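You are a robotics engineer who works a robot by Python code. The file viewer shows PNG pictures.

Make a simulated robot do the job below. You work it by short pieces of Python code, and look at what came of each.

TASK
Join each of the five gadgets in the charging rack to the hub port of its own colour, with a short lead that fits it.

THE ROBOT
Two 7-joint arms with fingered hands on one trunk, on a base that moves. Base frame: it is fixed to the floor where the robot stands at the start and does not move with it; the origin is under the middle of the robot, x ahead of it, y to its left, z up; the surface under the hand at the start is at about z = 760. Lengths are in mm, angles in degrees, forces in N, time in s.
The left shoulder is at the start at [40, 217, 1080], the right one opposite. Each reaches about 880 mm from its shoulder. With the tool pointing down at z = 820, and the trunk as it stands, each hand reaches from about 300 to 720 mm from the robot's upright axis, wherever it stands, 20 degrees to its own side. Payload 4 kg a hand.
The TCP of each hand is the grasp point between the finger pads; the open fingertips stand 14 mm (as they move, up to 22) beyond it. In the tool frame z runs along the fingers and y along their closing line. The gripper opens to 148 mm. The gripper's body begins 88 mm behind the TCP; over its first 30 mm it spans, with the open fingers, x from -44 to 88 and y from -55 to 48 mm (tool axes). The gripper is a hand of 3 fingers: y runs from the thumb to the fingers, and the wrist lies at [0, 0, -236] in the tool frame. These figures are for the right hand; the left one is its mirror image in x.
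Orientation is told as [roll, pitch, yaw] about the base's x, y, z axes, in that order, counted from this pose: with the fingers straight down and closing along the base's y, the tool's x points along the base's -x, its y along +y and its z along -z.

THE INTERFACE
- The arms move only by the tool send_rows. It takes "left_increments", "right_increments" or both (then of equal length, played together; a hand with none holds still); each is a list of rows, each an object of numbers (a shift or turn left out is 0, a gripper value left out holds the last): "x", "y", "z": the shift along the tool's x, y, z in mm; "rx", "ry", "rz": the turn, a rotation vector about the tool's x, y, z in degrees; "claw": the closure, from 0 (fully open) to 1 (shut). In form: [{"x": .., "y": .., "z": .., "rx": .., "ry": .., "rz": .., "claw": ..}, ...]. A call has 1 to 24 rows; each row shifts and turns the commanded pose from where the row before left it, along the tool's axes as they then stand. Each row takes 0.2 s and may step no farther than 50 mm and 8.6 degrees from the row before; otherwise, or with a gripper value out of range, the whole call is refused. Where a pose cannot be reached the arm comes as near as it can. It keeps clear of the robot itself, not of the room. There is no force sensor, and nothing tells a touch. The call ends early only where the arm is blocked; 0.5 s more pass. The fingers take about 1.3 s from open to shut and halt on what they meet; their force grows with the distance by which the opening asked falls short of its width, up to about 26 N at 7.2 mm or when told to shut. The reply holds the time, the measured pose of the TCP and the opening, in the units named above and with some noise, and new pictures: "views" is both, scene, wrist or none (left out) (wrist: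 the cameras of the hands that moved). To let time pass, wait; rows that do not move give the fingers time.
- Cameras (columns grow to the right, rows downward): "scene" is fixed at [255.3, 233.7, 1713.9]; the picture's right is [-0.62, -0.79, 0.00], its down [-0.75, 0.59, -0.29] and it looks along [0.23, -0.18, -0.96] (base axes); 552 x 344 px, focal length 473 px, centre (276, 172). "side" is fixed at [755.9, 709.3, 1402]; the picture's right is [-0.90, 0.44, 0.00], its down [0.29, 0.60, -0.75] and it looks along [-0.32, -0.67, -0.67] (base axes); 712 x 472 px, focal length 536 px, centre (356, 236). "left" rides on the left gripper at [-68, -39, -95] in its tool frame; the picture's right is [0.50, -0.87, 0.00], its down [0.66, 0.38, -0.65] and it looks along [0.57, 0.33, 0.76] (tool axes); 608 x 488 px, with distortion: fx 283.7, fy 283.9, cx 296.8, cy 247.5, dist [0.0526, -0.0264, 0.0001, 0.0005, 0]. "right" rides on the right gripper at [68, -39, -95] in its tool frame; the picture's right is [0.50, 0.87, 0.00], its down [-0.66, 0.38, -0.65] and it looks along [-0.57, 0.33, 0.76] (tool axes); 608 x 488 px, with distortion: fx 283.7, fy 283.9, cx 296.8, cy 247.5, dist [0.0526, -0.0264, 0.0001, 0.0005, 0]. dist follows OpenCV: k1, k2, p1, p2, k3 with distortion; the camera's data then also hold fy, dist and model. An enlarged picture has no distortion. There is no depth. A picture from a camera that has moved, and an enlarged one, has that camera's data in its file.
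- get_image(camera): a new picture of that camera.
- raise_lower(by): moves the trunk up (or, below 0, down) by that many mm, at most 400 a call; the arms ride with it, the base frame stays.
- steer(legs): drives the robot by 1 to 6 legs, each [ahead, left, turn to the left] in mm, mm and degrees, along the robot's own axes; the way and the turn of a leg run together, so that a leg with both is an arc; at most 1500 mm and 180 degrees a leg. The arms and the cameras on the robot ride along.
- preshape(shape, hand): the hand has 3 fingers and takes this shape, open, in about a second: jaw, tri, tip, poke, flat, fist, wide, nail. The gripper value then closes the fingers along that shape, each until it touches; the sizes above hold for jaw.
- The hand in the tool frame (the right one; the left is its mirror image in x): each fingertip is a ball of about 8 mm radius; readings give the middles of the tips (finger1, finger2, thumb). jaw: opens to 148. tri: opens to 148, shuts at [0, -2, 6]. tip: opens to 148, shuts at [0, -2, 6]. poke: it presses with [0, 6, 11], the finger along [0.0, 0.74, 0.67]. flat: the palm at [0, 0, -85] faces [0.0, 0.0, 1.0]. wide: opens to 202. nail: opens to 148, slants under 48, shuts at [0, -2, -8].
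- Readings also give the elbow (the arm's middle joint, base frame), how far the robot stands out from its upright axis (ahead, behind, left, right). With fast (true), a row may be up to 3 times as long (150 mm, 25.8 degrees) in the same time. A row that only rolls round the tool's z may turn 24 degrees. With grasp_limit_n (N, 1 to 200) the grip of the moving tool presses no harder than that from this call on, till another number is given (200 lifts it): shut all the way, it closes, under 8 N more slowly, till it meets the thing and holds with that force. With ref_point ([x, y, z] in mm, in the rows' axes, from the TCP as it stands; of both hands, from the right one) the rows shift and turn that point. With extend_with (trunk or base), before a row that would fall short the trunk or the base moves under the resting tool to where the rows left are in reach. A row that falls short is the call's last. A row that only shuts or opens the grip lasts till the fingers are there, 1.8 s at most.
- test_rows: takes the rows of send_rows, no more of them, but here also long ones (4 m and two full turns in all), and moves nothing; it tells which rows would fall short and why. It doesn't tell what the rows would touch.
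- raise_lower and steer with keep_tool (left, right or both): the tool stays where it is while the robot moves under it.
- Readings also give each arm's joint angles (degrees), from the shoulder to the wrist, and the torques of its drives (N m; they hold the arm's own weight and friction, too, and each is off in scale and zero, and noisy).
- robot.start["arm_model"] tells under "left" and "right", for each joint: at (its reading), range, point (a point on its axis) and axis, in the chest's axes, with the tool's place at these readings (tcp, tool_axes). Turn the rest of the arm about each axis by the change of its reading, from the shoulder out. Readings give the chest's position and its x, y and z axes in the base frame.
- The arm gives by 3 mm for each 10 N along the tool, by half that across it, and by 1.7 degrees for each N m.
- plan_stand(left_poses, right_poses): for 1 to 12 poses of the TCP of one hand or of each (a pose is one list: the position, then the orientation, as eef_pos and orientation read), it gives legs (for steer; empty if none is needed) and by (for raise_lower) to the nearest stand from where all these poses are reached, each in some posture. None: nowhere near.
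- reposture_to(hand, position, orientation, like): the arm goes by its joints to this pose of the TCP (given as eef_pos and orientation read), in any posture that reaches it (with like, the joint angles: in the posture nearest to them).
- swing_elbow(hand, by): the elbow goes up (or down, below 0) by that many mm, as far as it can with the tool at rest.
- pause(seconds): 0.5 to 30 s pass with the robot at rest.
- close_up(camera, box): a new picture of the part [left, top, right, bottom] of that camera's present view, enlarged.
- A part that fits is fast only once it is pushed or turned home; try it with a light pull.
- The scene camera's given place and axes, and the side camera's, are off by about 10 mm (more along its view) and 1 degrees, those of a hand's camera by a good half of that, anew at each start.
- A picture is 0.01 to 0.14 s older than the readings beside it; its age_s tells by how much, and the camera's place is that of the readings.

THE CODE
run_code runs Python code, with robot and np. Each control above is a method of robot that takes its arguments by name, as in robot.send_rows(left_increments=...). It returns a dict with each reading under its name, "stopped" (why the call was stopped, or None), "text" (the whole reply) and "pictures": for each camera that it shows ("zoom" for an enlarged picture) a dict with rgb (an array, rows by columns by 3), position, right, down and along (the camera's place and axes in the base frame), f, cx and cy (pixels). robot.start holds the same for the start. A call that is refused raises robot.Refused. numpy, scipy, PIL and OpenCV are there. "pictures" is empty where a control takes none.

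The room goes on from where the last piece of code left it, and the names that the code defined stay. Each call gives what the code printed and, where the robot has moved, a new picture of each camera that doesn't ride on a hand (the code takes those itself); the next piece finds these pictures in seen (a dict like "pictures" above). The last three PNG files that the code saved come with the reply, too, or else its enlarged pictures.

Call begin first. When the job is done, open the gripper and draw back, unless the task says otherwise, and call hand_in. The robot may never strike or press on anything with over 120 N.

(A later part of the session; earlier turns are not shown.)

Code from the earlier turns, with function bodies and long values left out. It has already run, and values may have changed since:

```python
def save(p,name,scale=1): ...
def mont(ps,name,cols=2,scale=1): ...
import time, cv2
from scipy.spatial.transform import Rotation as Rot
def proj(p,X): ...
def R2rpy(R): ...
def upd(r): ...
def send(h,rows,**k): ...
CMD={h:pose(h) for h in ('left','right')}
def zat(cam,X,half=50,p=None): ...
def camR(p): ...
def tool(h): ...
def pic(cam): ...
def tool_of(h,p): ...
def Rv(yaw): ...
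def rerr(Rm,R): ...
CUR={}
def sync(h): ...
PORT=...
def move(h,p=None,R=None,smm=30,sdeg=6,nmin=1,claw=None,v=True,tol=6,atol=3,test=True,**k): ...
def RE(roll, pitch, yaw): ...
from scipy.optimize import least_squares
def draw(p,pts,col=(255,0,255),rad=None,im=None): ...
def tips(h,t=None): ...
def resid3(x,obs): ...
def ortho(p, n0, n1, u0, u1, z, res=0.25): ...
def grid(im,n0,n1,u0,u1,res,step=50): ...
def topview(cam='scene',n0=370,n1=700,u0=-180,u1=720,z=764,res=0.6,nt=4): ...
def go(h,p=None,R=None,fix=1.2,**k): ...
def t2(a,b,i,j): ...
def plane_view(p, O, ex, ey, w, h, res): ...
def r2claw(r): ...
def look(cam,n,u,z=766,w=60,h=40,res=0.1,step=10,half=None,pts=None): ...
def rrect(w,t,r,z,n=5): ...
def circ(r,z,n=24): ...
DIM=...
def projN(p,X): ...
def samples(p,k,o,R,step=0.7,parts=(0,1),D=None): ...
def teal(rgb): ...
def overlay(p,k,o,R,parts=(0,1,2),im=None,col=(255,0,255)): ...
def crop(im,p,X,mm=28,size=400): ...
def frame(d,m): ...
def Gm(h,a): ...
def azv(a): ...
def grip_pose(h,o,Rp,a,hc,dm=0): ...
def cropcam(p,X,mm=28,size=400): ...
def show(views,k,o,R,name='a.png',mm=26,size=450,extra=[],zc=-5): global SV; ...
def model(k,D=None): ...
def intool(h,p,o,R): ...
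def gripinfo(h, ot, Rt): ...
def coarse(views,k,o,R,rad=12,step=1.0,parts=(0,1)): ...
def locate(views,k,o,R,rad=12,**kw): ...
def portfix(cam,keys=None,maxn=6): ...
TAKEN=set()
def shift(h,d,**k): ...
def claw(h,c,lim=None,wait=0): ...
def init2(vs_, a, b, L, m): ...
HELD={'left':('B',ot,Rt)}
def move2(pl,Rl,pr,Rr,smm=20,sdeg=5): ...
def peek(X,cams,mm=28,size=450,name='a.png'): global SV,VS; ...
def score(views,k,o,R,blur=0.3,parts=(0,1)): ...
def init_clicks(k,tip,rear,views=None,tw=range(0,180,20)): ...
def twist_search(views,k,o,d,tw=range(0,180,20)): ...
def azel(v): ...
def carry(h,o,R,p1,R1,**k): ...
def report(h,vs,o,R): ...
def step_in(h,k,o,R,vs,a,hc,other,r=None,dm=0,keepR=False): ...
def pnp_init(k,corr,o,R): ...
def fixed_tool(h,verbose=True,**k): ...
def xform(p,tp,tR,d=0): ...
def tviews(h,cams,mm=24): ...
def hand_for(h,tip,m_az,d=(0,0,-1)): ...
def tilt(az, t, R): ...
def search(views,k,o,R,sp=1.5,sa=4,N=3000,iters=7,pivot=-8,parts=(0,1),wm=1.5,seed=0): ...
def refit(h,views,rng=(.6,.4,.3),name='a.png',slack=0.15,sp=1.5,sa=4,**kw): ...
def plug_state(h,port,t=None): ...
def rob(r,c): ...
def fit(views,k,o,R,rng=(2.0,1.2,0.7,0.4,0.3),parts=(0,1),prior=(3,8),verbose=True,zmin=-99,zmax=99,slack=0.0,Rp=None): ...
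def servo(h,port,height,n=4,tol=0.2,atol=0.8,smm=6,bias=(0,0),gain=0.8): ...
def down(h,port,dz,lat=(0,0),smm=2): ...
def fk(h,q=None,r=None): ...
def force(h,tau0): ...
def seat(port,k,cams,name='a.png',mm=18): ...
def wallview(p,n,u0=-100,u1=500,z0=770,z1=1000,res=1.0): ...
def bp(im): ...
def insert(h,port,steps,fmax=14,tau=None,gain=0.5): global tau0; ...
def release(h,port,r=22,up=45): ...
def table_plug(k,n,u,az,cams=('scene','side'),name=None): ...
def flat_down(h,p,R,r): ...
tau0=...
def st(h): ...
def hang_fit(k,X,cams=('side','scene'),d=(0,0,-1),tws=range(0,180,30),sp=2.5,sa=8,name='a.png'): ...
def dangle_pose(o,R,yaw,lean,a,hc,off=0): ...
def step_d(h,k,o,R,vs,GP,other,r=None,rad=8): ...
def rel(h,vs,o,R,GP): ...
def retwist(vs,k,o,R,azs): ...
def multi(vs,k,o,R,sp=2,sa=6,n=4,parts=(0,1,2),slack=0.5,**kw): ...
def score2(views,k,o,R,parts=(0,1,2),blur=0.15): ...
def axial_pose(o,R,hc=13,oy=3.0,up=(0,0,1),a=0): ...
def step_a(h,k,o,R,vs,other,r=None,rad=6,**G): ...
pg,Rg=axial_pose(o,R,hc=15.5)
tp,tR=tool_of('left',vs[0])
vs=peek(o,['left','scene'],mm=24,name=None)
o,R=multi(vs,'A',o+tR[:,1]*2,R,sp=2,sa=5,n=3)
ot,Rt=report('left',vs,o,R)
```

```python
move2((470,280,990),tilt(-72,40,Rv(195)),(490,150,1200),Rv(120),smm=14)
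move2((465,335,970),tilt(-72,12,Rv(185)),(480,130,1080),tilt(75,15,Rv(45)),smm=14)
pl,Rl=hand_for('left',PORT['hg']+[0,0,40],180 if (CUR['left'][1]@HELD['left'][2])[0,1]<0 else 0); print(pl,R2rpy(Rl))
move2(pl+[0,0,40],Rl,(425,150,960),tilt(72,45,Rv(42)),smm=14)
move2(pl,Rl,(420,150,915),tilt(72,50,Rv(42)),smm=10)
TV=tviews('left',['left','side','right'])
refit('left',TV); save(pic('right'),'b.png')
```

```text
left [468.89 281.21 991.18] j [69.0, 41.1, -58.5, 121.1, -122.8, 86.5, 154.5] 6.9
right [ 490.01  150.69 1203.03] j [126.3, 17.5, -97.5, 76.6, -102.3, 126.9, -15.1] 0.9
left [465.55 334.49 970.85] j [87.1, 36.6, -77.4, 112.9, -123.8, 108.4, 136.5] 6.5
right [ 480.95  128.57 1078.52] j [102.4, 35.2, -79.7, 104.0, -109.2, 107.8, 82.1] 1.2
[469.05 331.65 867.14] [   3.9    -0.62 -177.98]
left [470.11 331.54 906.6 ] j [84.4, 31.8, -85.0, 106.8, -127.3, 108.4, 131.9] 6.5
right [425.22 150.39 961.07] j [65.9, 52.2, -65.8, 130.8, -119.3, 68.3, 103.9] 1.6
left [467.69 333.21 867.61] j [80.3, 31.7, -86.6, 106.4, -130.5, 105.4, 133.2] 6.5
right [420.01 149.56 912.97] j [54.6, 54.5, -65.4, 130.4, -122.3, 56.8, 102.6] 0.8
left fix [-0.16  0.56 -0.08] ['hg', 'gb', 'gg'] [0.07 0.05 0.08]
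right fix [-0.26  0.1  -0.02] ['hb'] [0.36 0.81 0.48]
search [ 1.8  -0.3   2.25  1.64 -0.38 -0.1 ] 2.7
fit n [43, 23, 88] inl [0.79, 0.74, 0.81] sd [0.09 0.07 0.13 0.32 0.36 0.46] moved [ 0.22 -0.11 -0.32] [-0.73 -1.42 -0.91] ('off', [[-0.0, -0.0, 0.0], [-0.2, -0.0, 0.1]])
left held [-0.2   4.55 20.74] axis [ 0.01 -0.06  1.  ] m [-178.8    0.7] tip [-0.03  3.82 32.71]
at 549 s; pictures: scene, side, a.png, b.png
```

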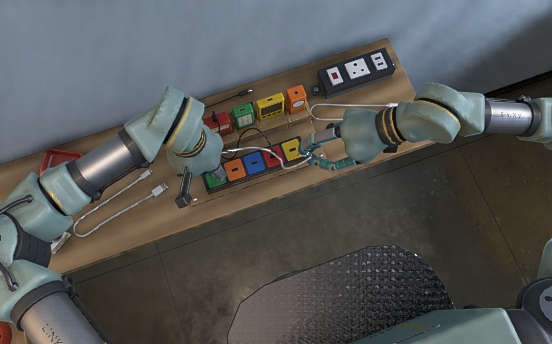

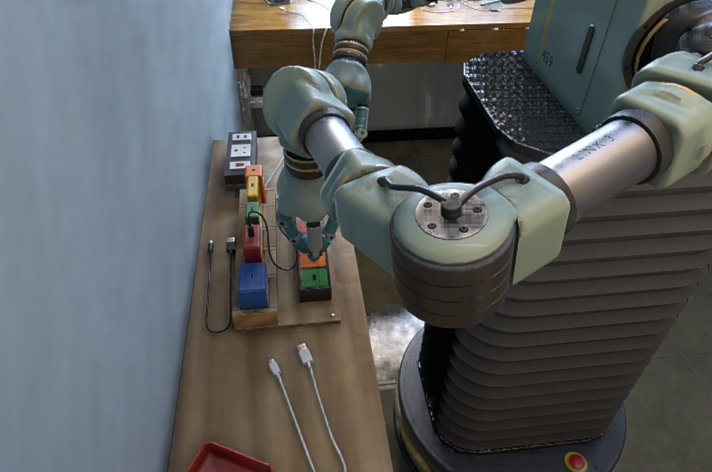

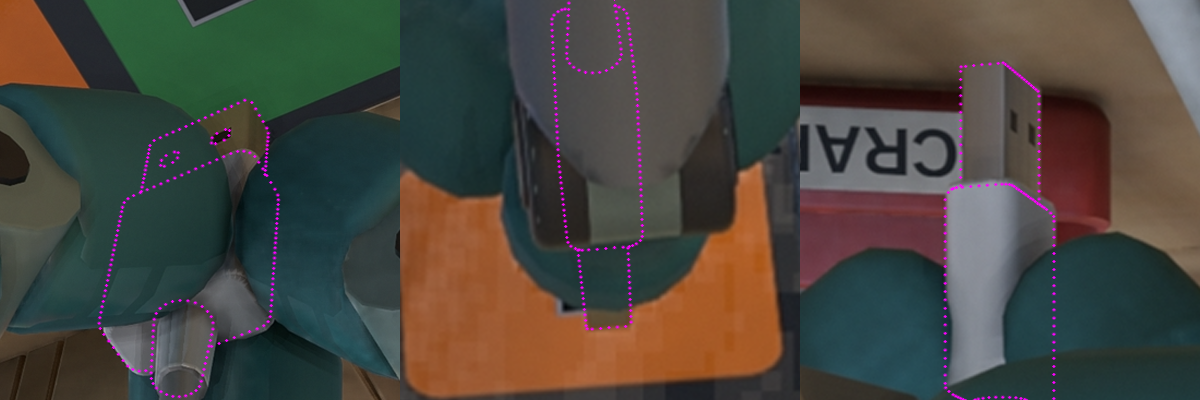

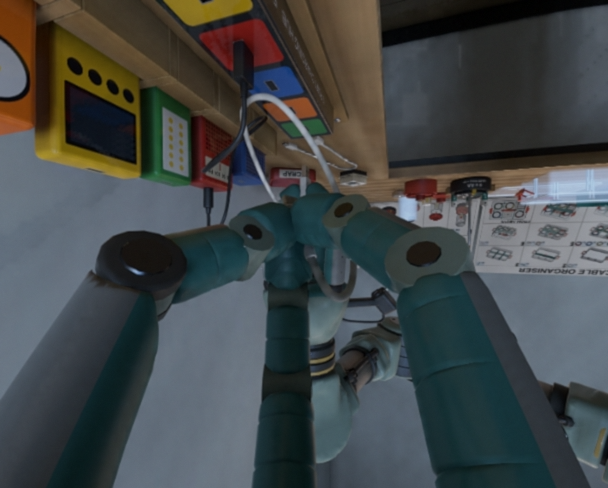

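```python
servo('left','hg',9,n=3,tol=0.35)
TV=tviews('left',['left','side','right']); refit('left',TV,sp=0.5,sa=1.2,name='b.png')
servo('left','hg',2.5,n=5,tol=0.3)
TV=tviews('left',['left','side','right']); show(TV,*HELD['left'],mm=20,size=400,zc=0)
```

```text
tip-port [-0.75  0.53 38.44] ang [-0.23 -0.18  0.82]
 tip-port [ 0.07 -0.82  7.13] ang [0.37 0.19 0.27]
 tip-port [-0.61  0.09  9.08] ang [0.39 0.13 0.39]
 tip-port [ 0.88 -0.83  8.65] ang [0.37 0.17 0.38]
left fix [-0.23 -0.   -0.45] ['gg'] [0.7  0.62 0.36]
right fix [-0.15  0.19 -0.12] ['hb', 'ho'] [0.23 0.58 0.31]
search [-0.2   1.06 -0.68  1.71  0.19  3.91] 2.0
fit n [44, 11, 67] inl [0.95, 0.55, 0.78] sd [0.1  0.08 0.18 0.35 0.37 0.71] moved [ 0.06 -0.17 -0.32] [-0.66 -0.65 -0.93] ('off', [[0.0, -0.0, 0.0], [-0.1, -0.0, 0.0]])
left held [-0.97  4.25 19.73] axis [ 0.03 -0.05  1.  ] m [-175.8    1.6] tip [-0.59  3.71 31.71]
 tip-port [ 0.33 -0.67  9.65] ang [-0.49 -0.87 -2.63]
 tip-port [-0.23 -0.47  4.51] ang [-0.06  0.04 -0.22]
 tip-port [-0.76  1.44  1.84] ang [-0.03  0.02 -0.33]
 tip-port [0.1  0.01 2.42] ang [-0.08  0.09 -0.23]
left fix [0.38 0.08 0.06] ['hy'] [0.26 0.8  0.54]
right fix [-0.08  0.32 -0.21] ['hb', 'ho'] [0.23 0.58 0.31]
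at 556 s; pictures: scene, side, b.png, a.png
```

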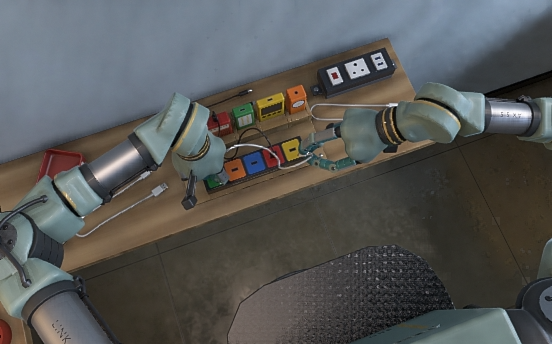

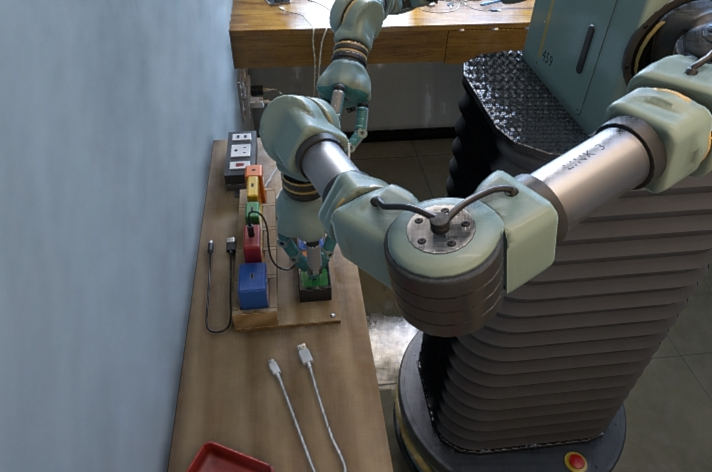

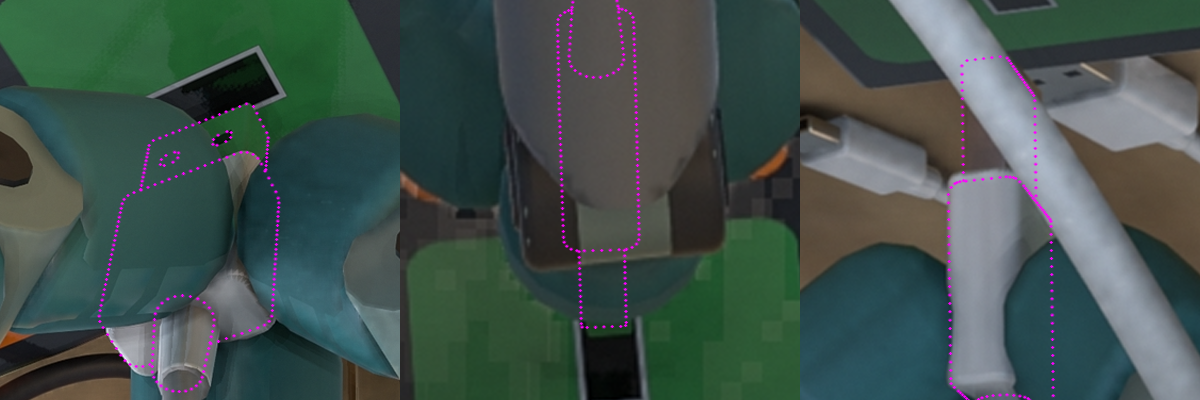

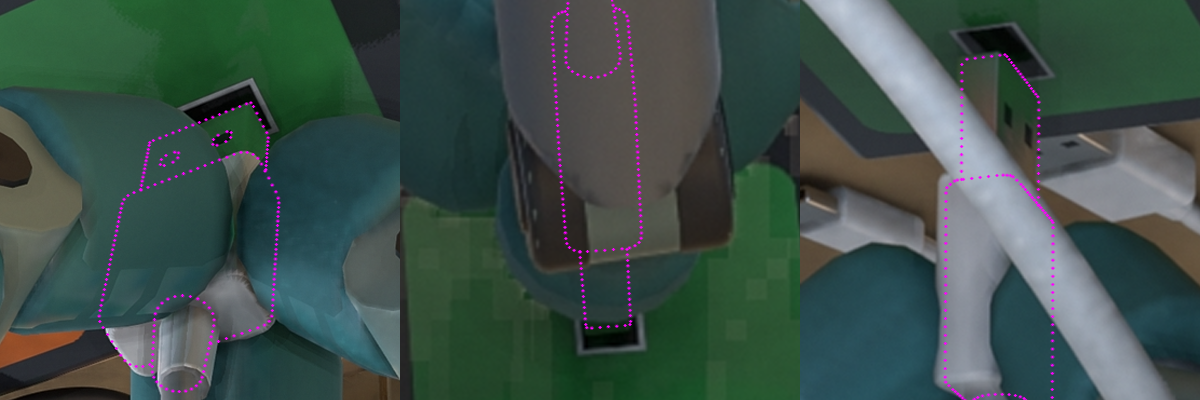

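```python
HUE={'y':48,'r':0,'b':220,'o':24,'g':135}
def edge_hits(z,P,Nn,col,rng=2.5):
    ts=np.arange(-rng-0.3,rng+0.31,0.05); Q=P[:,None]+ts[None,:,None]*Nn[:,None]; uv=projN(z,Q.reshape(-1,3)).reshape(len(P),-1,2).astype('float32')
    g=cv2.GaussianBlur(z['rgb'].astype('float32'),(0,0),0.8); pr=cv2.remap(g,uv[...,0],uv[...,1],cv2.INTER_LINEAR,borderValue=(-1,-1,-1))
    mx,mn=pr.max(2),pr.min(2); sat=(mx-mn)/(mx+15); ch=mx-mn
    hue=cv2.cvtColor(np.clip(pr,0,255)/255,cv2.COLOR_RGB2HSV)[...,0]; dh=abs((hue-HUE[col]+180)%360-180)
    k=7; good=(sat[:,:-2*k]>0.33)&(dh[:,:-2*k]<22)&(sat[:,2*k:]<0.62*sat[:,:-2*k])&(mn[:,2*k:]>=0)&(mn[:,:-2*k]>=0)&(sat[:,2*k:]<0.36)
    d=-(np.gradient(cv2.GaussianBlur(ch,(0,0),sigmaX=2,sigmaY=0.01),axis=1))[:,k:-k]*good
    j=d.argmax(1); ok=d.max(1)>0.8; t=ts[k:-k][j]
    return ok,t
def feats(k):
    X=PORT[k]; P=[];Nn=[]
    def rect(hn,hu,sg,step,cut):
        for s in (1,-1):
            for a in np.arange(-hu+cut,hu-cut+1e-6,step): P.append(X+[s*hn,a,0]); Nn.append([s*sg,0,0])
            for a in np.arange(-hn+cut,hn-cut+1e-6,step): P.append(X+[a,s*hu,0]); Nn.append([0,s*sg,0])
    if k not in TAKEN:
        if k in('gr','go'):
            for a in np.arange(0,360,12): P.append(X+RIMB*azv(a)); Nn.append(-azv(a))
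        else: rect(*(RIMA if k[0]=='h' else RIMC),-1,0.7,0.6)
    if k[0]=='h': rect(*TILE,1,1.5,5)
    return np.array(P,float).reshape(-1,3),np.array(Nn,float).reshape(-1,3)
RIMA=(3.45,7.2);RIMC=(2.5,5.4);RIMB=3.95;TILE=(21,18.5)
for cam in ('side','scene'):
  for k in ('hy','hb','gg','gy','go','gb'):
    z=zat(cam,PORT[k],half=pic(cam)['rgb'].shape[1]/12); P,Nn=feats(k); ok,t=edge_hits(z,P,Nn,k[1]); big=np.linalg.norm(P-PORT[k],axis=1)>12
    out=[]
    for bb in (False,True):
        for v in ([1,0,0],[-1,0,0],[0,1,0],[0,-1,0]):
            m=ok&(big==bb)&(Nn@v>0.8)
            out.append('%5.2f'%np.median(t[m]) if m.sum()>2 else '  -  ')
    print(cam,k,' '.join(out))
```

```text
side hy   -     -     -     -     -     -     -     -  
side hb   -     -     -     -   -1.00 -0.90  0.27   -  
side gg   -     -     -     -     -     -     -     -  
side gy -0.10 -0.13 -0.38 -0.33   -     -     -     -  
side go -0.10 -0.05   -   -0.35   -     -     -     -  
side gb -0.15 -0.15 -0.03 -0.08   -     -     -     -  
scene hy -0.10 -0.05 -0.15 -0.20 -1.05 -0.70 -0.45 -0.40
scene hb -0.05 -0.10 -0.15 -0.15 -0.90 -0.60 -0.35 -0.23
scene gg -0.15 -0.10 -0.10 -0.10   -     -     -     -  
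scene gy -0.10 -0.15 -0.10 -0.10   -     -     -     -  
scene go -0.00 -0.00 -0.00  0.10   -     -     -     -  
scene gb   -     -     -     -     -     -     -     -
at 556 s; pictures: 2371_zoom.png, 2374_zoom.png, 2377_zoom.png
```

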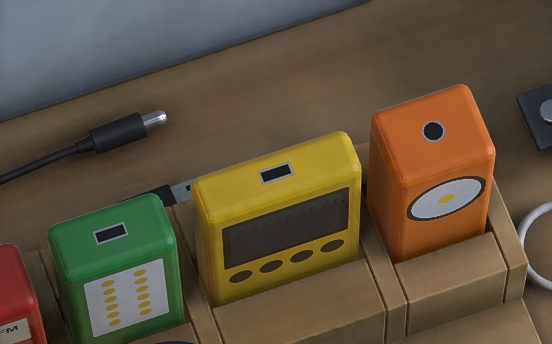

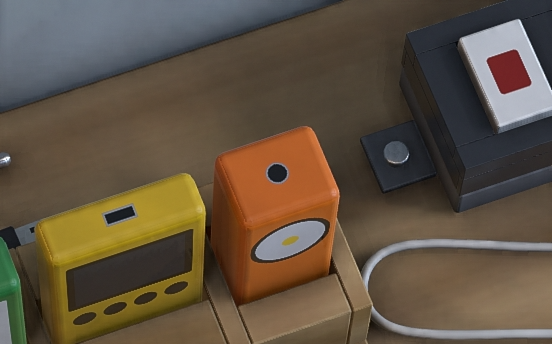

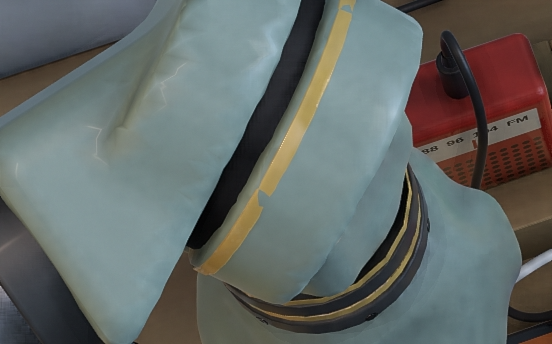

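```python
RIMA=(3.5,7.3);RIMC=(2.6,5.5);RIMB=3.95;TILE=(20.2,18.2)
def camfix(cam,maxn=6,verbose=False):
    p=pic(cam); H,Wd=p['rgb'].shape[:2]; C0=p['position']; data=[]
    for k in sorted(PORT,key=lambda k:np.linalg.norm(PORT[k]-C0)):
        X=PORT[k]; dep=(X-C0)@p['along']
        if dep<40 or (k in TAKEN and k[0]=='g'): continue
        c=proj(p,X)
        if not(5<c[0]<Wd-5 and 5<c[1]<H-5) or (C0-X)[2]/np.linalg.norm(C0-X)<0.12: continue
        if p['rgb'][max(0,int(c[1])-12):int(c[1])+12,max(0,int(c[0])-12):int(c[0])+12].size and teal(p['rgb'][max(0,int(c[1])-12):int(c[1])+12,max(0,int(c[0])-12):int(c[0])+12]).mean()>0.97 and k[1] not in 'gb': continue
        z=zat(cam,X,half=max(Wd/12,(30 if k[0]=='h' else 14)*1.3*p['f']/dep),p=p); P,Nn=feats(k)
        ok,t=edge_hits(z,P,Nn,k[1],3.0)
        if ok.sum()>=6: data.append((k,z,P,Nn))
        if len(data)>=maxn: break
    x=np.zeros(6); piv=tool_of(cam,p)[0]; sd=np.ones(6)
    def app(q,x):
        dR=Rot.from_rotvec(np.radians(x[3:])).as_matrix(); q={a:b for a,b in q.items() if not isinstance(a,tuple)}
        q['position']=C0+x[:3]+(q['position']-C0); q['right'],q['down'],q['along']=(dR@camR(q)).T; return q
    n=0
    for rng,c in ((3.0,0.8),(1.0,0.25),(0.5,0.1)):
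        D=[];Q=[];NN=[];Wt=[]
        for k,z,P,Nn in data:
            q=app(z,x); ok,t=edge_hits(q,P,Nn,k[1],rng); Y=(P+Nn*t[:,None])[ok]; d=Y-q['position']; dist=np.linalg.norm(d,axis=1); d=(d/dist[:,None])@Rot.from_rotvec(np.radians(x[3:])).as_matrix()
            tg=np.cross(Nn[ok],[0,0,1.]); m=np.cross(d,tg); m/=np.linalg.norm(m,axis=1)[:,None]
            D.append(m);Q.append(P[ok]);Wt.append(np.minimum(1,150/dist)/np.sqrt(max(1,ok.sum()/12)))
        if not D: break
        D=np.vstack(D);Q=np.vstack(Q);Wt=np.concatenate(Wt); n=len(D)
        def res(x):
            m=D@Rot.from_rotvec(np.radians(x[3:])).as_matrix().T
            return np.r_[rob(((Q-C0-x[:3])*m).sum(1),c)*Wt/0.06,x[:3]/0.8,x[3:]/0.07]
        so=least_squares(res,x); x=so.x
        Cv=np.linalg.inv(so.jac.T@so.jac); r=piv-C0; A=np.hstack([np.eye(3),-np.radians(1)*np.array([[0,-r[2],r[1]],[r[2],0,-r[0]],[-r[1],r[0],0]])]); sd=np.sqrt(np.diag(A@Cv@A.T))
    dR=Rot.from_rotvec(np.radians(x[3:])).as_matrix(); tp,tR=tool_of(cam,p); tp=C0+x[:3]+dR@(tp-C0); tR=dR@tR
    if verbose: print(cam,'fix',x,[d[0] for d in data],n,'sd',sd[:3])
    FIXSD[cam]=sd[:3]
    return tp,tR,(lambda q:app(q,x))
FIXSD={}
def fixed_tool(h,verbose=True): return camfix(h,verbose=verbose)
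def fviews(X,cams,mm=24,fx=None):
    out=[]
    for c in cams:
        f=(fx or {}).get(c) or (camfix(c,verbose=True)[2] if c in('left','right') else (lambda q:q))
        out.append(f(peek(X,[c],mm=mm,name=None)[0]))
    return out
def tviews(h,cams,mm=24):
    k,ot,Rt=HELD[h]; tp,tR,f=camfix(h,verbose=True); X=tp+tR@(ot-Rt[:,2]*2)
    return [xform(q,tp,tR) for q in fviews(X,cams,mm,{h:f})]
def seat(port,k,cams,name='a.png',mm=18,size=350):
    X=PORT[port]; vs=fviews(X+[0,0,6],cams,mm)
    R=frame((0,0,-1),azv(180)); sv=[cropcam(p,X+[0,0,6],mm,size) for p in vs]
    mont([overlay(q,k,X,R,parts=(1,)) for q in sv]+sv,name,cols=len(sv) if len(sv)>1 else 2); return vs
HELD['left']=('A',np.array([-0.2,4.55,20.74]),frame([0.01,-0.06,1],[-1,-0.021,0.012]))
t0=time.time()
TV=tviews('left',['left','side','right']); print(time.time()-t0); show(TV,*HELD['left'],mm=20,size=400,zc=0,name='b.png')
refit('left',TV,sp=0,prior=(0.3,0.7)); print(plug_state('left','hg')[:2])
```

```text
left fix [ 0.44  0.85  0.73 -0.01  0.07 -0.04] ['hg', 'gb', 'hb', 'gg', 'hr', 'hy'] 302 sd [0.03 0.04 0.07]
right fix [-0.26 -0.57  0.17  0.09  0.09 -0.04] ['hr', 'gy', 'hb', 'ho', 'hg'] 381 sd [0.09 0.13 0.14]
28.889129877090454
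fit n [49, 19, 84] inl [0.78, 0.63, 0.86] sd [0.08 0.07 0.12 0.31 0.3  0.44] moved [ 0.07  0.06 -0.09] [-0.41 -0.02 -0.12] ('off', [[0.0, -0.1, 0.0], [0.0, -0.0, -0.0]])
left held [-0.13  4.61 20.65] axis [ 0.01 -0.05  1.  ] m [-178.9    0.5] tip [-0.02  3.97 32.63]
(array([0.52, 0.45, 2.1 ]), array([0.29, 1.44, 2.8 ]))
at 556 s; pictures: b.png, a.png
```

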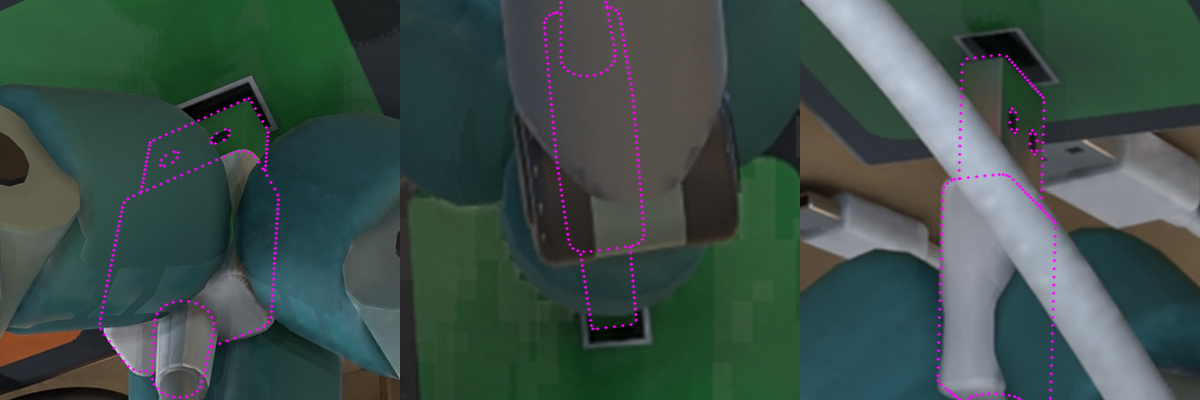

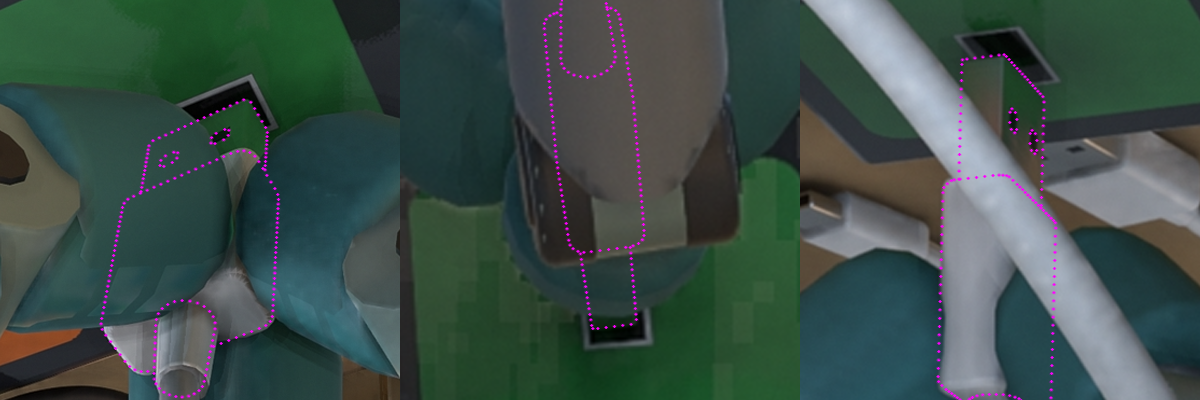

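```python
e,a=servo('left','hg',2.2,n=5,tol=0.3)
if np.linalg.norm(e[:2])<0.5:
    e=insert('left','hg',[2.2,2.2],fmax=4)
TV=tviews('left',['left','side','right']); show(TV,*HELD['left'],mm=20,size=400,zc=0)
```

```text
 tip-port [0.52 0.44 2.1 ] ang [0.29 1.44 2.8 ]
 tip-port [-0.46 -0.39  2.09] ang [-0.2   0.08  0.17]
 tip-port [-0.6  -0.36  2.09] ang [-0.19  0.11  0.19]
 tip-port [0.79 0.08 1.8 ] ang [-0.2   0.07  0.2 ]
 tip-port [-0.03  0.25  1.56] ang [-0.21  0.1   0.19]
down 2.2 tip-port [ 0.09  0.24 -0.9 ] ang [-0.24  0.08  0.19] 6.6
   F [-0. -0. -0.]
down 2.2 tip-port [ 0.07 -0.64 -2.02] ang [-0.25  0.02  0.16] 6.6
   F [-0.11  0.83  2.05]
left fix [ 0.75  0.53  0.6  -0.02 -0.02  0.04] ['hg', 'gb', 'hb', 'hr', 'hy'] 233 sd [0.04 0.04 0.08]
right fix [-0.24 -0.62  0.15  0.09  0.1  -0.02] ['hr', 'gy', 'hb', 'ho', 'hg'] 374 sd [0.09 0.13 0.14]
at 561 s; pictures: scene, side, a.png
```

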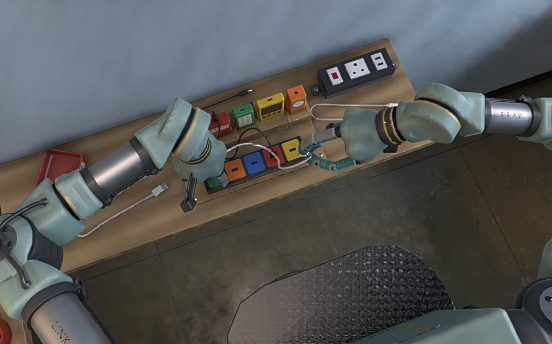

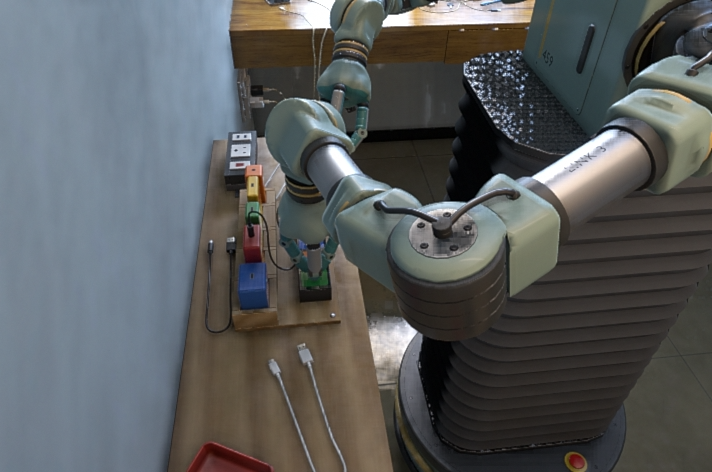

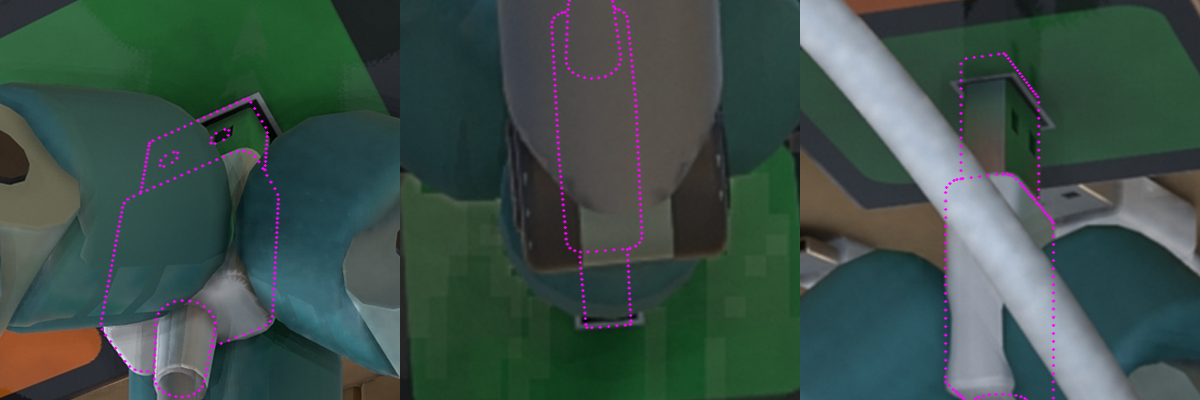

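```python
def home(h,port,fmax=13,nmax=9):
    L=DIM[HELD[h][0]]['ml']; claw(h,1.0,26,wait=2)
    for i in range(nmax):
        e=insert(h,port,[2.5],tau=1,gain=0.4); F=force(h,tau0)
        if (e[2]<-L-1.0 and F[2]>9) or F[2]>fmax+3: break
    return e
e=insert('left','hg',[3],tau=1)
home('left','hg')
seat('hg','A',['right'])
```

```text
down 3 tip-port [ 0.16 -0.47 -3.46] ang [-0.25  0.11  0.17] 6.6
   F [-0.14  0.34  3.47]
left width 6.9 [[-7.9, 5.2, 4.3], [7.6, 5.1, 4.2], [0.0, -6.9, 4.3]]
down 2.5 tip-port [ 0.19 -0.19 -5.83] ang [-0.3   0.1   0.14] 6.9
   F [-0.62 -0.44  4.44]
down 2.5 tip-port [ 0.22 -0.17 -7.21] ang [-0.42 -0.1   0.12] 6.9
   F [-0.52 -0.16  8.5 ]
down 2.5 tip-port [ 0.35 -0.26 -7.64] ang [-0.44 -0.06  0.11] 6.9
   F [-1.14 -0.13  8.56]
down 2.5 tip-port [ 0.   -0.49 -8.6 ] ang [-0.42 -0.12  0.18] 6.9
   F [-0.12  0.85 12.46]
down 2.5 tip-port [  0.07  -0.03 -12.8 ] ang [-0.51 -0.16  0.11] 6.9
   F [-0.3  -0.04 10.28]
down 2.5 tip-port [ -0.03  -0.34 -13.15] ang [-0.51 -0.2   0.16] 7.1
   F [-0.12  0.81 13.95]
right fix [-0.21 -0.66  0.21  0.1   0.1  -0.02] ['hr', 'gy', 'hb', 'ho', 'hg'] 357 sd [0.09 0.14 0.14]
at 570 s; pictures: scene, side, a.png
```

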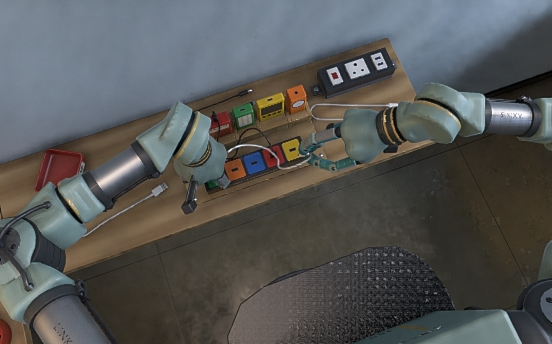

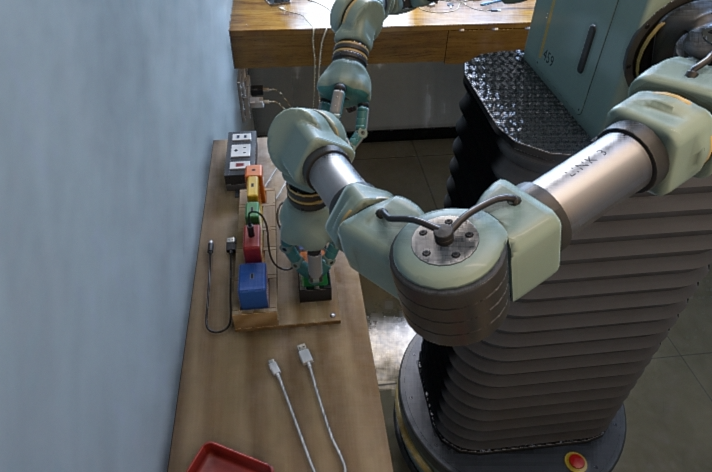

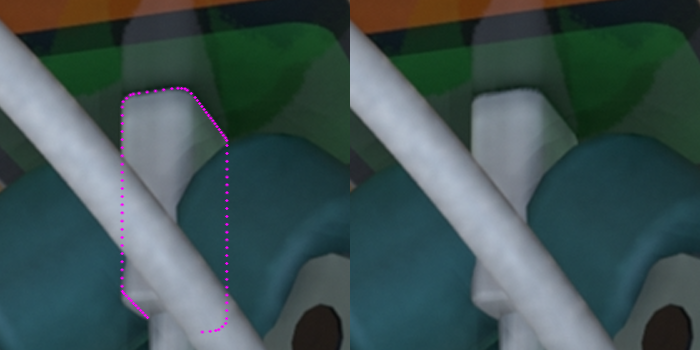

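```python
def release(h,port,r1=14,r=20,up=45,d=None):
    F=force(h,tau0); CMD[h]=tool(h)
    move(h,CMD[h][0]+[0,0,min(6,max(1,0.4*F[2]))],smm=2,v=False,test=False,tol=15); print(force(h,tau0))
    claw(h,r2claw(r1)); HELD.pop(h); TAKEN.add(port)
    sync(h); move(h,CMD[h][0]+[0,0,5],smm=3,v=False,test=False,tol=15); claw(h,r2claw(r))
    sync(h); move(h,CMD[h][0]+[0,0,up]+(0 if d is None else np.array(d,float)),smm=8,v=False)
release('left','hg',up=55,d=(0,15,0))
go('left',(440,420,940),Rv(170),fix=8,v=False)
claw('left',r2claw(45))
go('left',(430,380,950),tilt(-50,38,Rv(160)),fix=8)
def hand_for2(h,tip,yaw):
    c=[hand_for(h,tip,m) for m in (0,180)]; return min(c,key=lambda c:np.linalg.norm(rerr(c[1],Rv(yaw))))
pr,Rr=hand_for2('right',PORT['gg']+[0,0,30],0); print(pr,R2rpy(Rr))
go('right',(490,200,960),tilt(80,30,Rv(20)),smm=12,fix=8,v=False)
go('right',pr+[0,0,25],Rr,smm=12,fix=8,v=False)
go('right',pr,Rr,smm=8,fix=2)
TV=tviews('right',['right','side','left'])
refit('right',TV,parts=(0,1,2))
```

```text
[ 0.72 -0.81  3.19]
left width 11.8 [[-10.1, 6.4, 5.1], [11.0, 6.2, 5.0], [-0.2, -10.5, 3.8]]
left width 25.2 [[-16.7, 9.9, 6.1], [16.9, 9.6, 5.2], [0.0, -19.2, 5.2]]
left width 73.8 [[-38.8, 23.6, 6.2], [39.0, 23.0, 5.7], [-0.2, -44.8, 4.8]]
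left at [428.87 379.22 951.23] err [-1.13 -0.78  1.23] [ 0.06 -0.12 -0.23] j [71.6, 61.2, -72.6, 138.3, -133.2, 74.3, 127.5]
[557.8  224.76 921.06] [22.79 -4.22 -1.46]
right at [557.9  223.69 921.12] err [ 0.1  -1.06  0.06] [-0.18  0.19 -0.08] j [78.5, 21.7, -75.1, 86.9, -122.9, 92.8, 125.6]
right fix [ 0.03  0.58 -0.74 -0.01  0.03  0.01] ['gy', 'gg', 'gb'] 123 sd [0.09 0.04 0.1 ]
left fix [-0.38  1.12  0.35  0.   -0.02 -0.01] ['hg', 'gb', 'ho', 'hb', 'gg', 'hr'] 475 sd [0.14 0.12 0.15]
search [-0.6   0.4   0.21 -1.59 -1.45  1.04] 4.0
fit n [31, 64, 77] inl [0.81, 0.56, 0.64] sd [0.08 0.11 0.12 0.35 0.49 0.94] moved [ 0.05  0.28 -0.13] [ 0.34  0.76 -0.58] ('off', [[-0.0, -0.0, -0.0], [0.0, -0.0, 0.0]])
right held [ 2.09  1.33 21.37] axis [ 0.11 -0.37  0.92] m [ 1.3 -6.3] tip [ 2.86 -1.26 27.83]
at 589 s; pictures: scene, side, a.png
```

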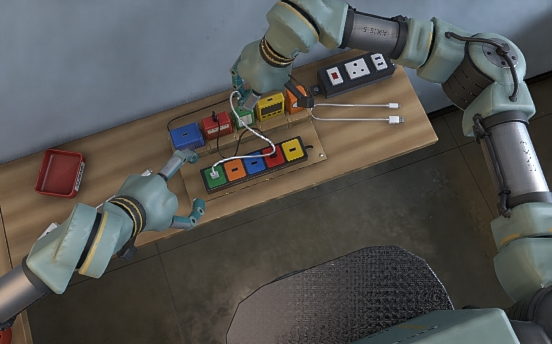

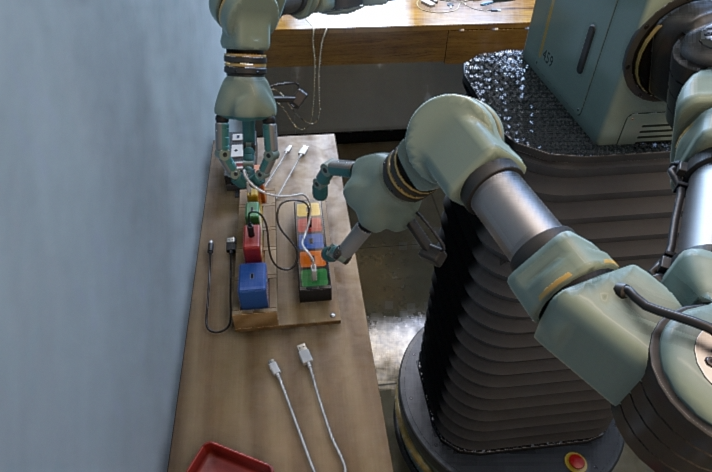

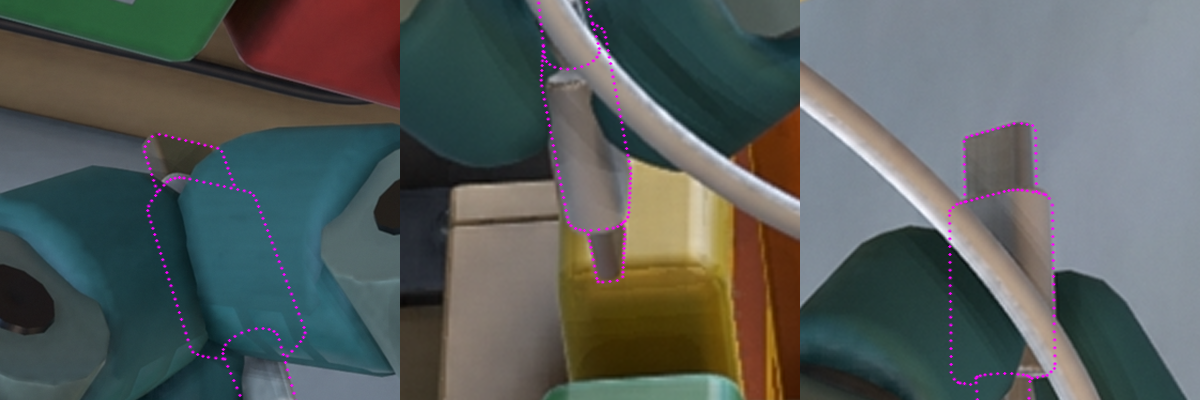

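```python
servo('right','gg',8,n=2,tol=0.5)
TV=tviews('right',['right','side','left']); refit('right',TV,sp=0,prior=(0.4,1),name='b.png')
e,a=servo('right','gg',2.0,n=5,tol=0.3)
TV=tviews('right',['right','side','left']); show(TV,*HELD['right'],mm=16,size=400,zc=2)
```

```text
tip-port [-0.91  0.58 29.24] ang [ 0.86  2.3  -0.31]
 tip-port [ 0.21 -0.05  9.65] ang [0.23 0.25 0.2 ]
 tip-port [-0.25 -0.31  7.94] ang [0.21 0.28 0.18]
right fix [-0.7  -0.04 -0.07  0.08  0.06 -0.04] ['gy', 'gg', 'hg', 'gb'] 119 sd [0.08 0.04 0.09]
left fix [-0.4   1.19  0.3  -0.01 -0.04 -0.01] ['hg', 'gb', 'ho', 'hb', 'gg', 'hr'] 442 sd [0.15 0.13 0.16]
fit n [21, 66, 60] inl [0.81, 0.52, 0.62] sd [0.09 0.11 0.12 0.72 0.62 0.71] moved [ 0.04 -0.16  0.06] [-0.07 -0.31  0.02] ('off', [[-0.0, -0.0, -0.0], [-0.0, 0.0, -0.0]])
right held [ 2.13  1.17 21.42] axis [ 0.11 -0.37  0.92] m [ 1.3 -6. ] tip [ 2.87 -1.4  27.89]
 tip-port [-0.27 -0.44  7.86] ang [0.28 0.   0.06]
 tip-port [-0.23  0.14  1.97] ang [ 0.33 -0.09  0.08]
right fix [-0.08 -0.18 -0.26  0.07  0.06 -0.1 ] ['gy', 'gg', 'hg', 'gb'] 103 sd [0.08 0.04 0.08]
left fix [-0.25  1.    0.46  0.03  0.   -0.02] ['hg', 'gb', 'ho', 'hb', 'hr', 'gy'] 480 sd [0.14 0.12 0.15]
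at 592 s; pictures: scene, side, b.png, a.png
```

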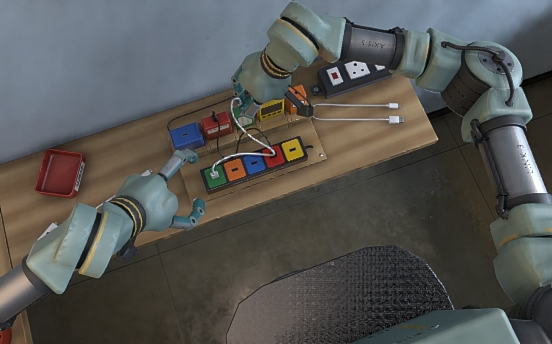

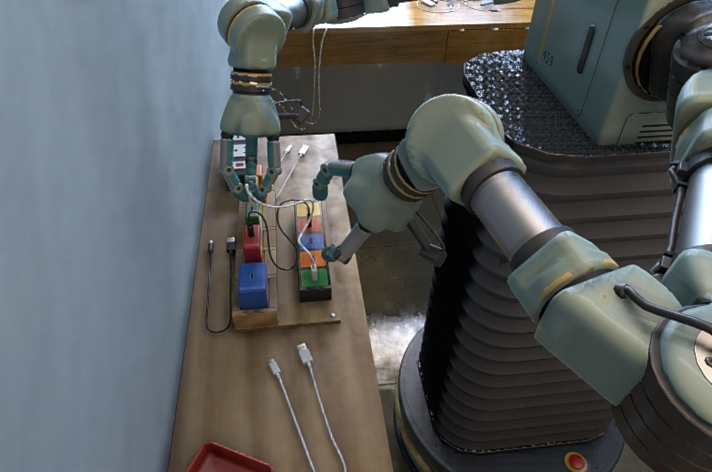

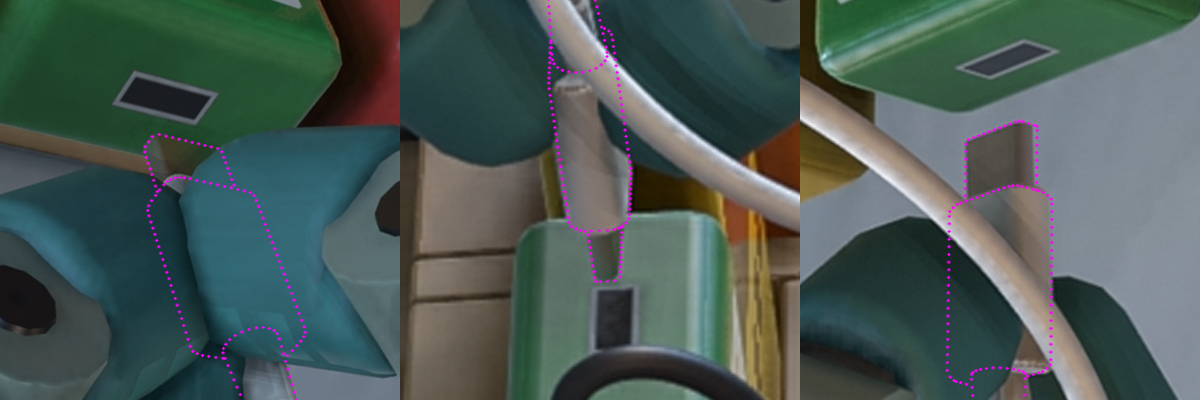

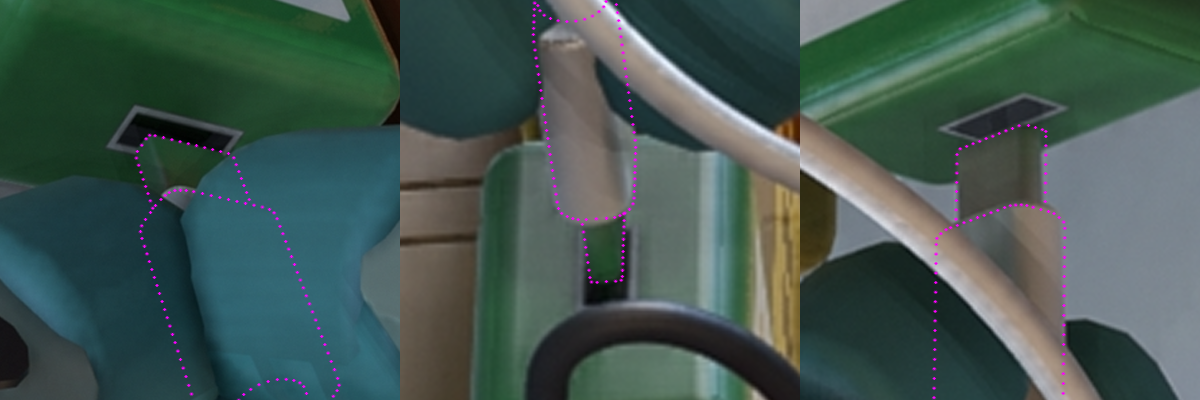

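```python
e=insert('right','gg',[1.8,1.8,1.8],fmax=4)
TV=tviews('right',['right','side','left']); show(TV,*HELD['right'],mm=16,size=400,zc=2)
```

```text
down 1.8 tip-port [-0.31  0.55  0.73] ang [ 0.37 -0.06  0.11] 1.2
   F [-0. -0. -0.]
down 1.8 tip-port [-0.12  0.13 -0.61] ang [ 0.38 -0.01  0.04] 0.2
   F [0.21 0.04 1.25]
down 1.8 tip-port [-0.04  0.3  -1.21] ang [ 0.41 -0.08  0.07] 1.2
   F [0.2  0.67 2.5 ]
right fix [-0.32  0.56 -0.47  0.    0.09 -0.07] ['gy', 'gg', 'hg', 'gb'] 95 sd [0.08 0.04 0.09]
left fix [-0.25  1.08  0.39  0.02 -0.01 -0.01] ['hg', 'gb', 'ho', 'hb', 'hr', 'gy'] 480 sd [0.14 0.11 0.15]
at 595 s; pictures: scene, side, a.png
```

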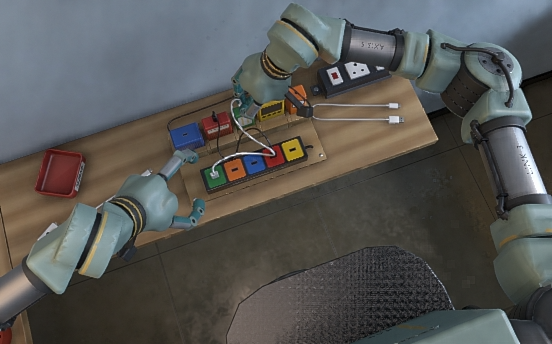

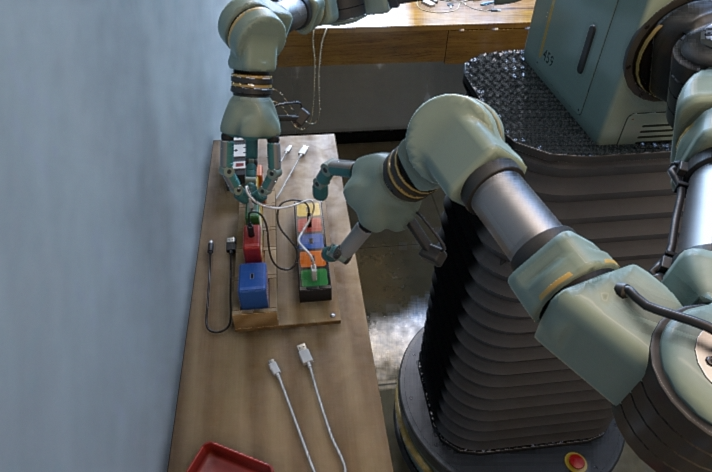

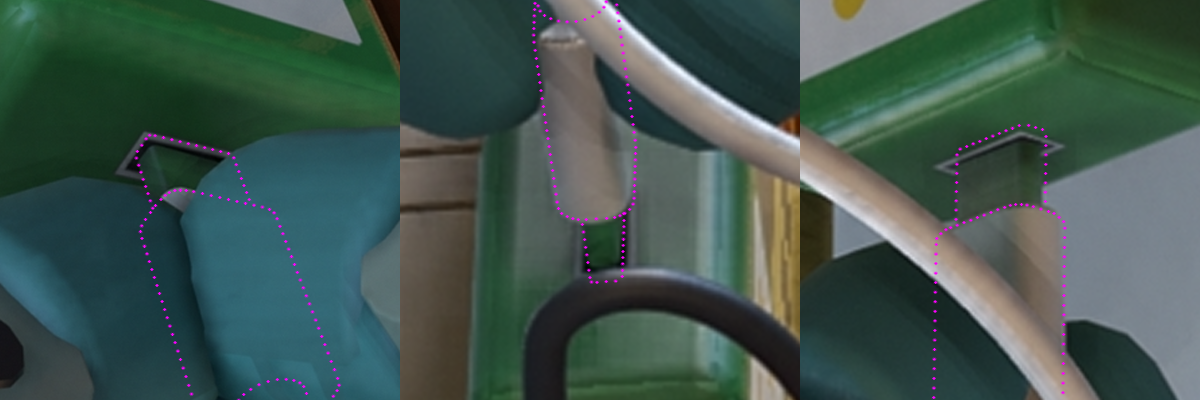

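```python
e=insert('right','gg',[2],tau=1)
claw('right',1.0,24,wait=2)
e=insert('right','gg',[2,2],tau=1,fmax=11)
TV=tviews('right',['right','side','left']); show(TV,*HELD['right'],mm=16,size=400,zc=2)
```

```text
down 2 tip-port [ 0.    0.41 -2.64] ang [ 0.51 -0.2   0.09] 1.8
   F [0.14 0.19 5.33]
right width 1.4 [[7.9, 5.4, 5.0], [-5.5, 3.1, 4.4], [-0.4, -1.8, 2.4]]
down 2 tip-port [ 0.06  0.25 -3.14] ang [ 0.58 -0.23  0.12] 0.4
   F [0.18 2.09 5.85]
down 2 tip-port [ 0.    0.12 -3.57] ang [ 0.63 -0.33  0.1 ] 1.5
   F [0.05 2.09 7.69]
right fix [-0.61  0.17  0.48 -0.07  0.06 -0.03] ['gy', 'gg', 'hg', 'gb'] 85 sd [0.08 0.04 0.08]
left fix [-0.32  1.08  0.36  0.02 -0.02 -0.01] ['hg', 'gb', 'ho', 'hb', 'hr', 'gy'] 480 sd [0.14 0.11 0.15]
at 599 s; pictures: scene, side, a.png
```

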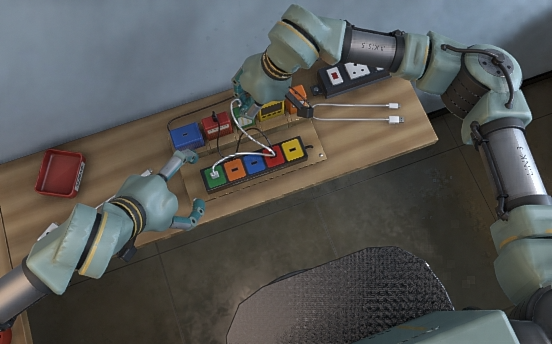

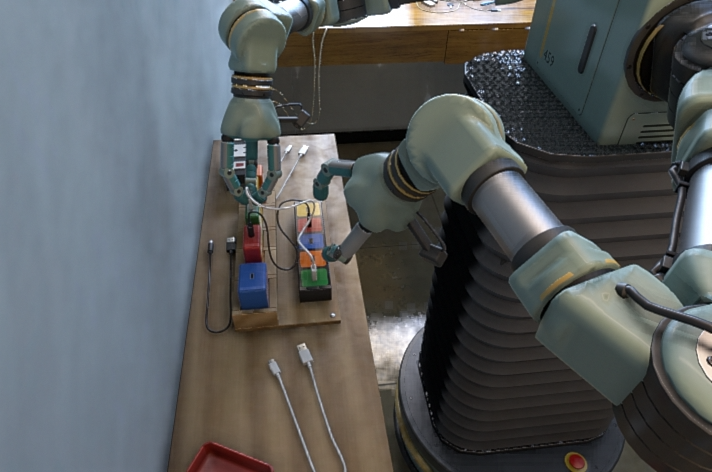

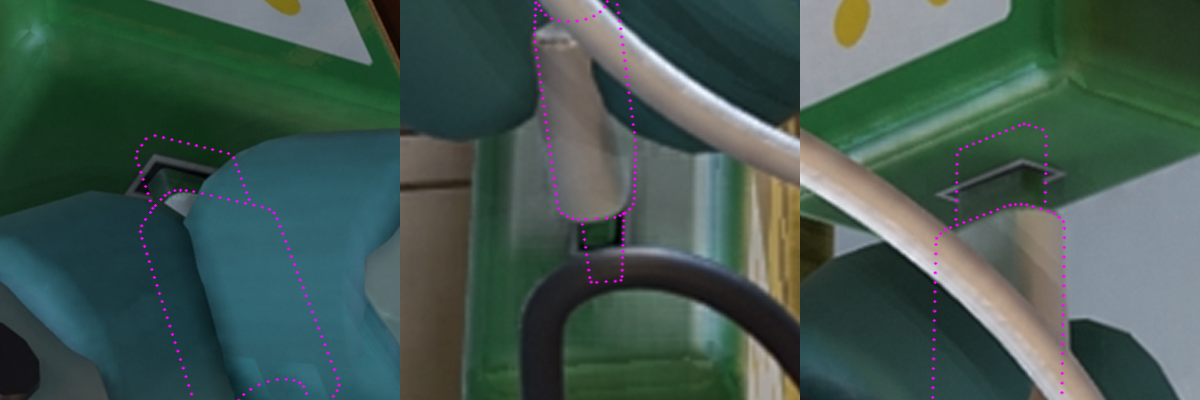

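```python
for i in range(6):
    e=insert('right','gg',[2.2],tau=1,gain=0.4); F=force('right',tau0)
    if (e[2]<-7.3 and F[2]>10) or F[2]>16: break
seat('gg','C',['side','left'],mm=15)
```

```text
down 2.2 tip-port [ 0.58  0.05 -7.35] ang [ 0.66 -0.17  0.13] 1.5
   F [-0.9   0.83  7.63]
down 2.2 tip-port [ 0.54  0.31 -7.63] ang [ 0.71 -0.29  0.15] 1.5
   F [-0.59  0.37  8.9 ]
down 2.2 tip-port [ 0.25 -0.13 -7.95] ang [ 0.85 -0.54  0.19] 0.6
   F [-0.13  1.21 11.62]
left fix [-1.24  1.09 -0.42 -0.07  0.06  0.02] ['hg', 'gb', 'ho', 'hb', 'hr', 'gy'] 480 sd [0.14 0.11 0.15]
at 602 s; pictures: scene, side, a.png
```

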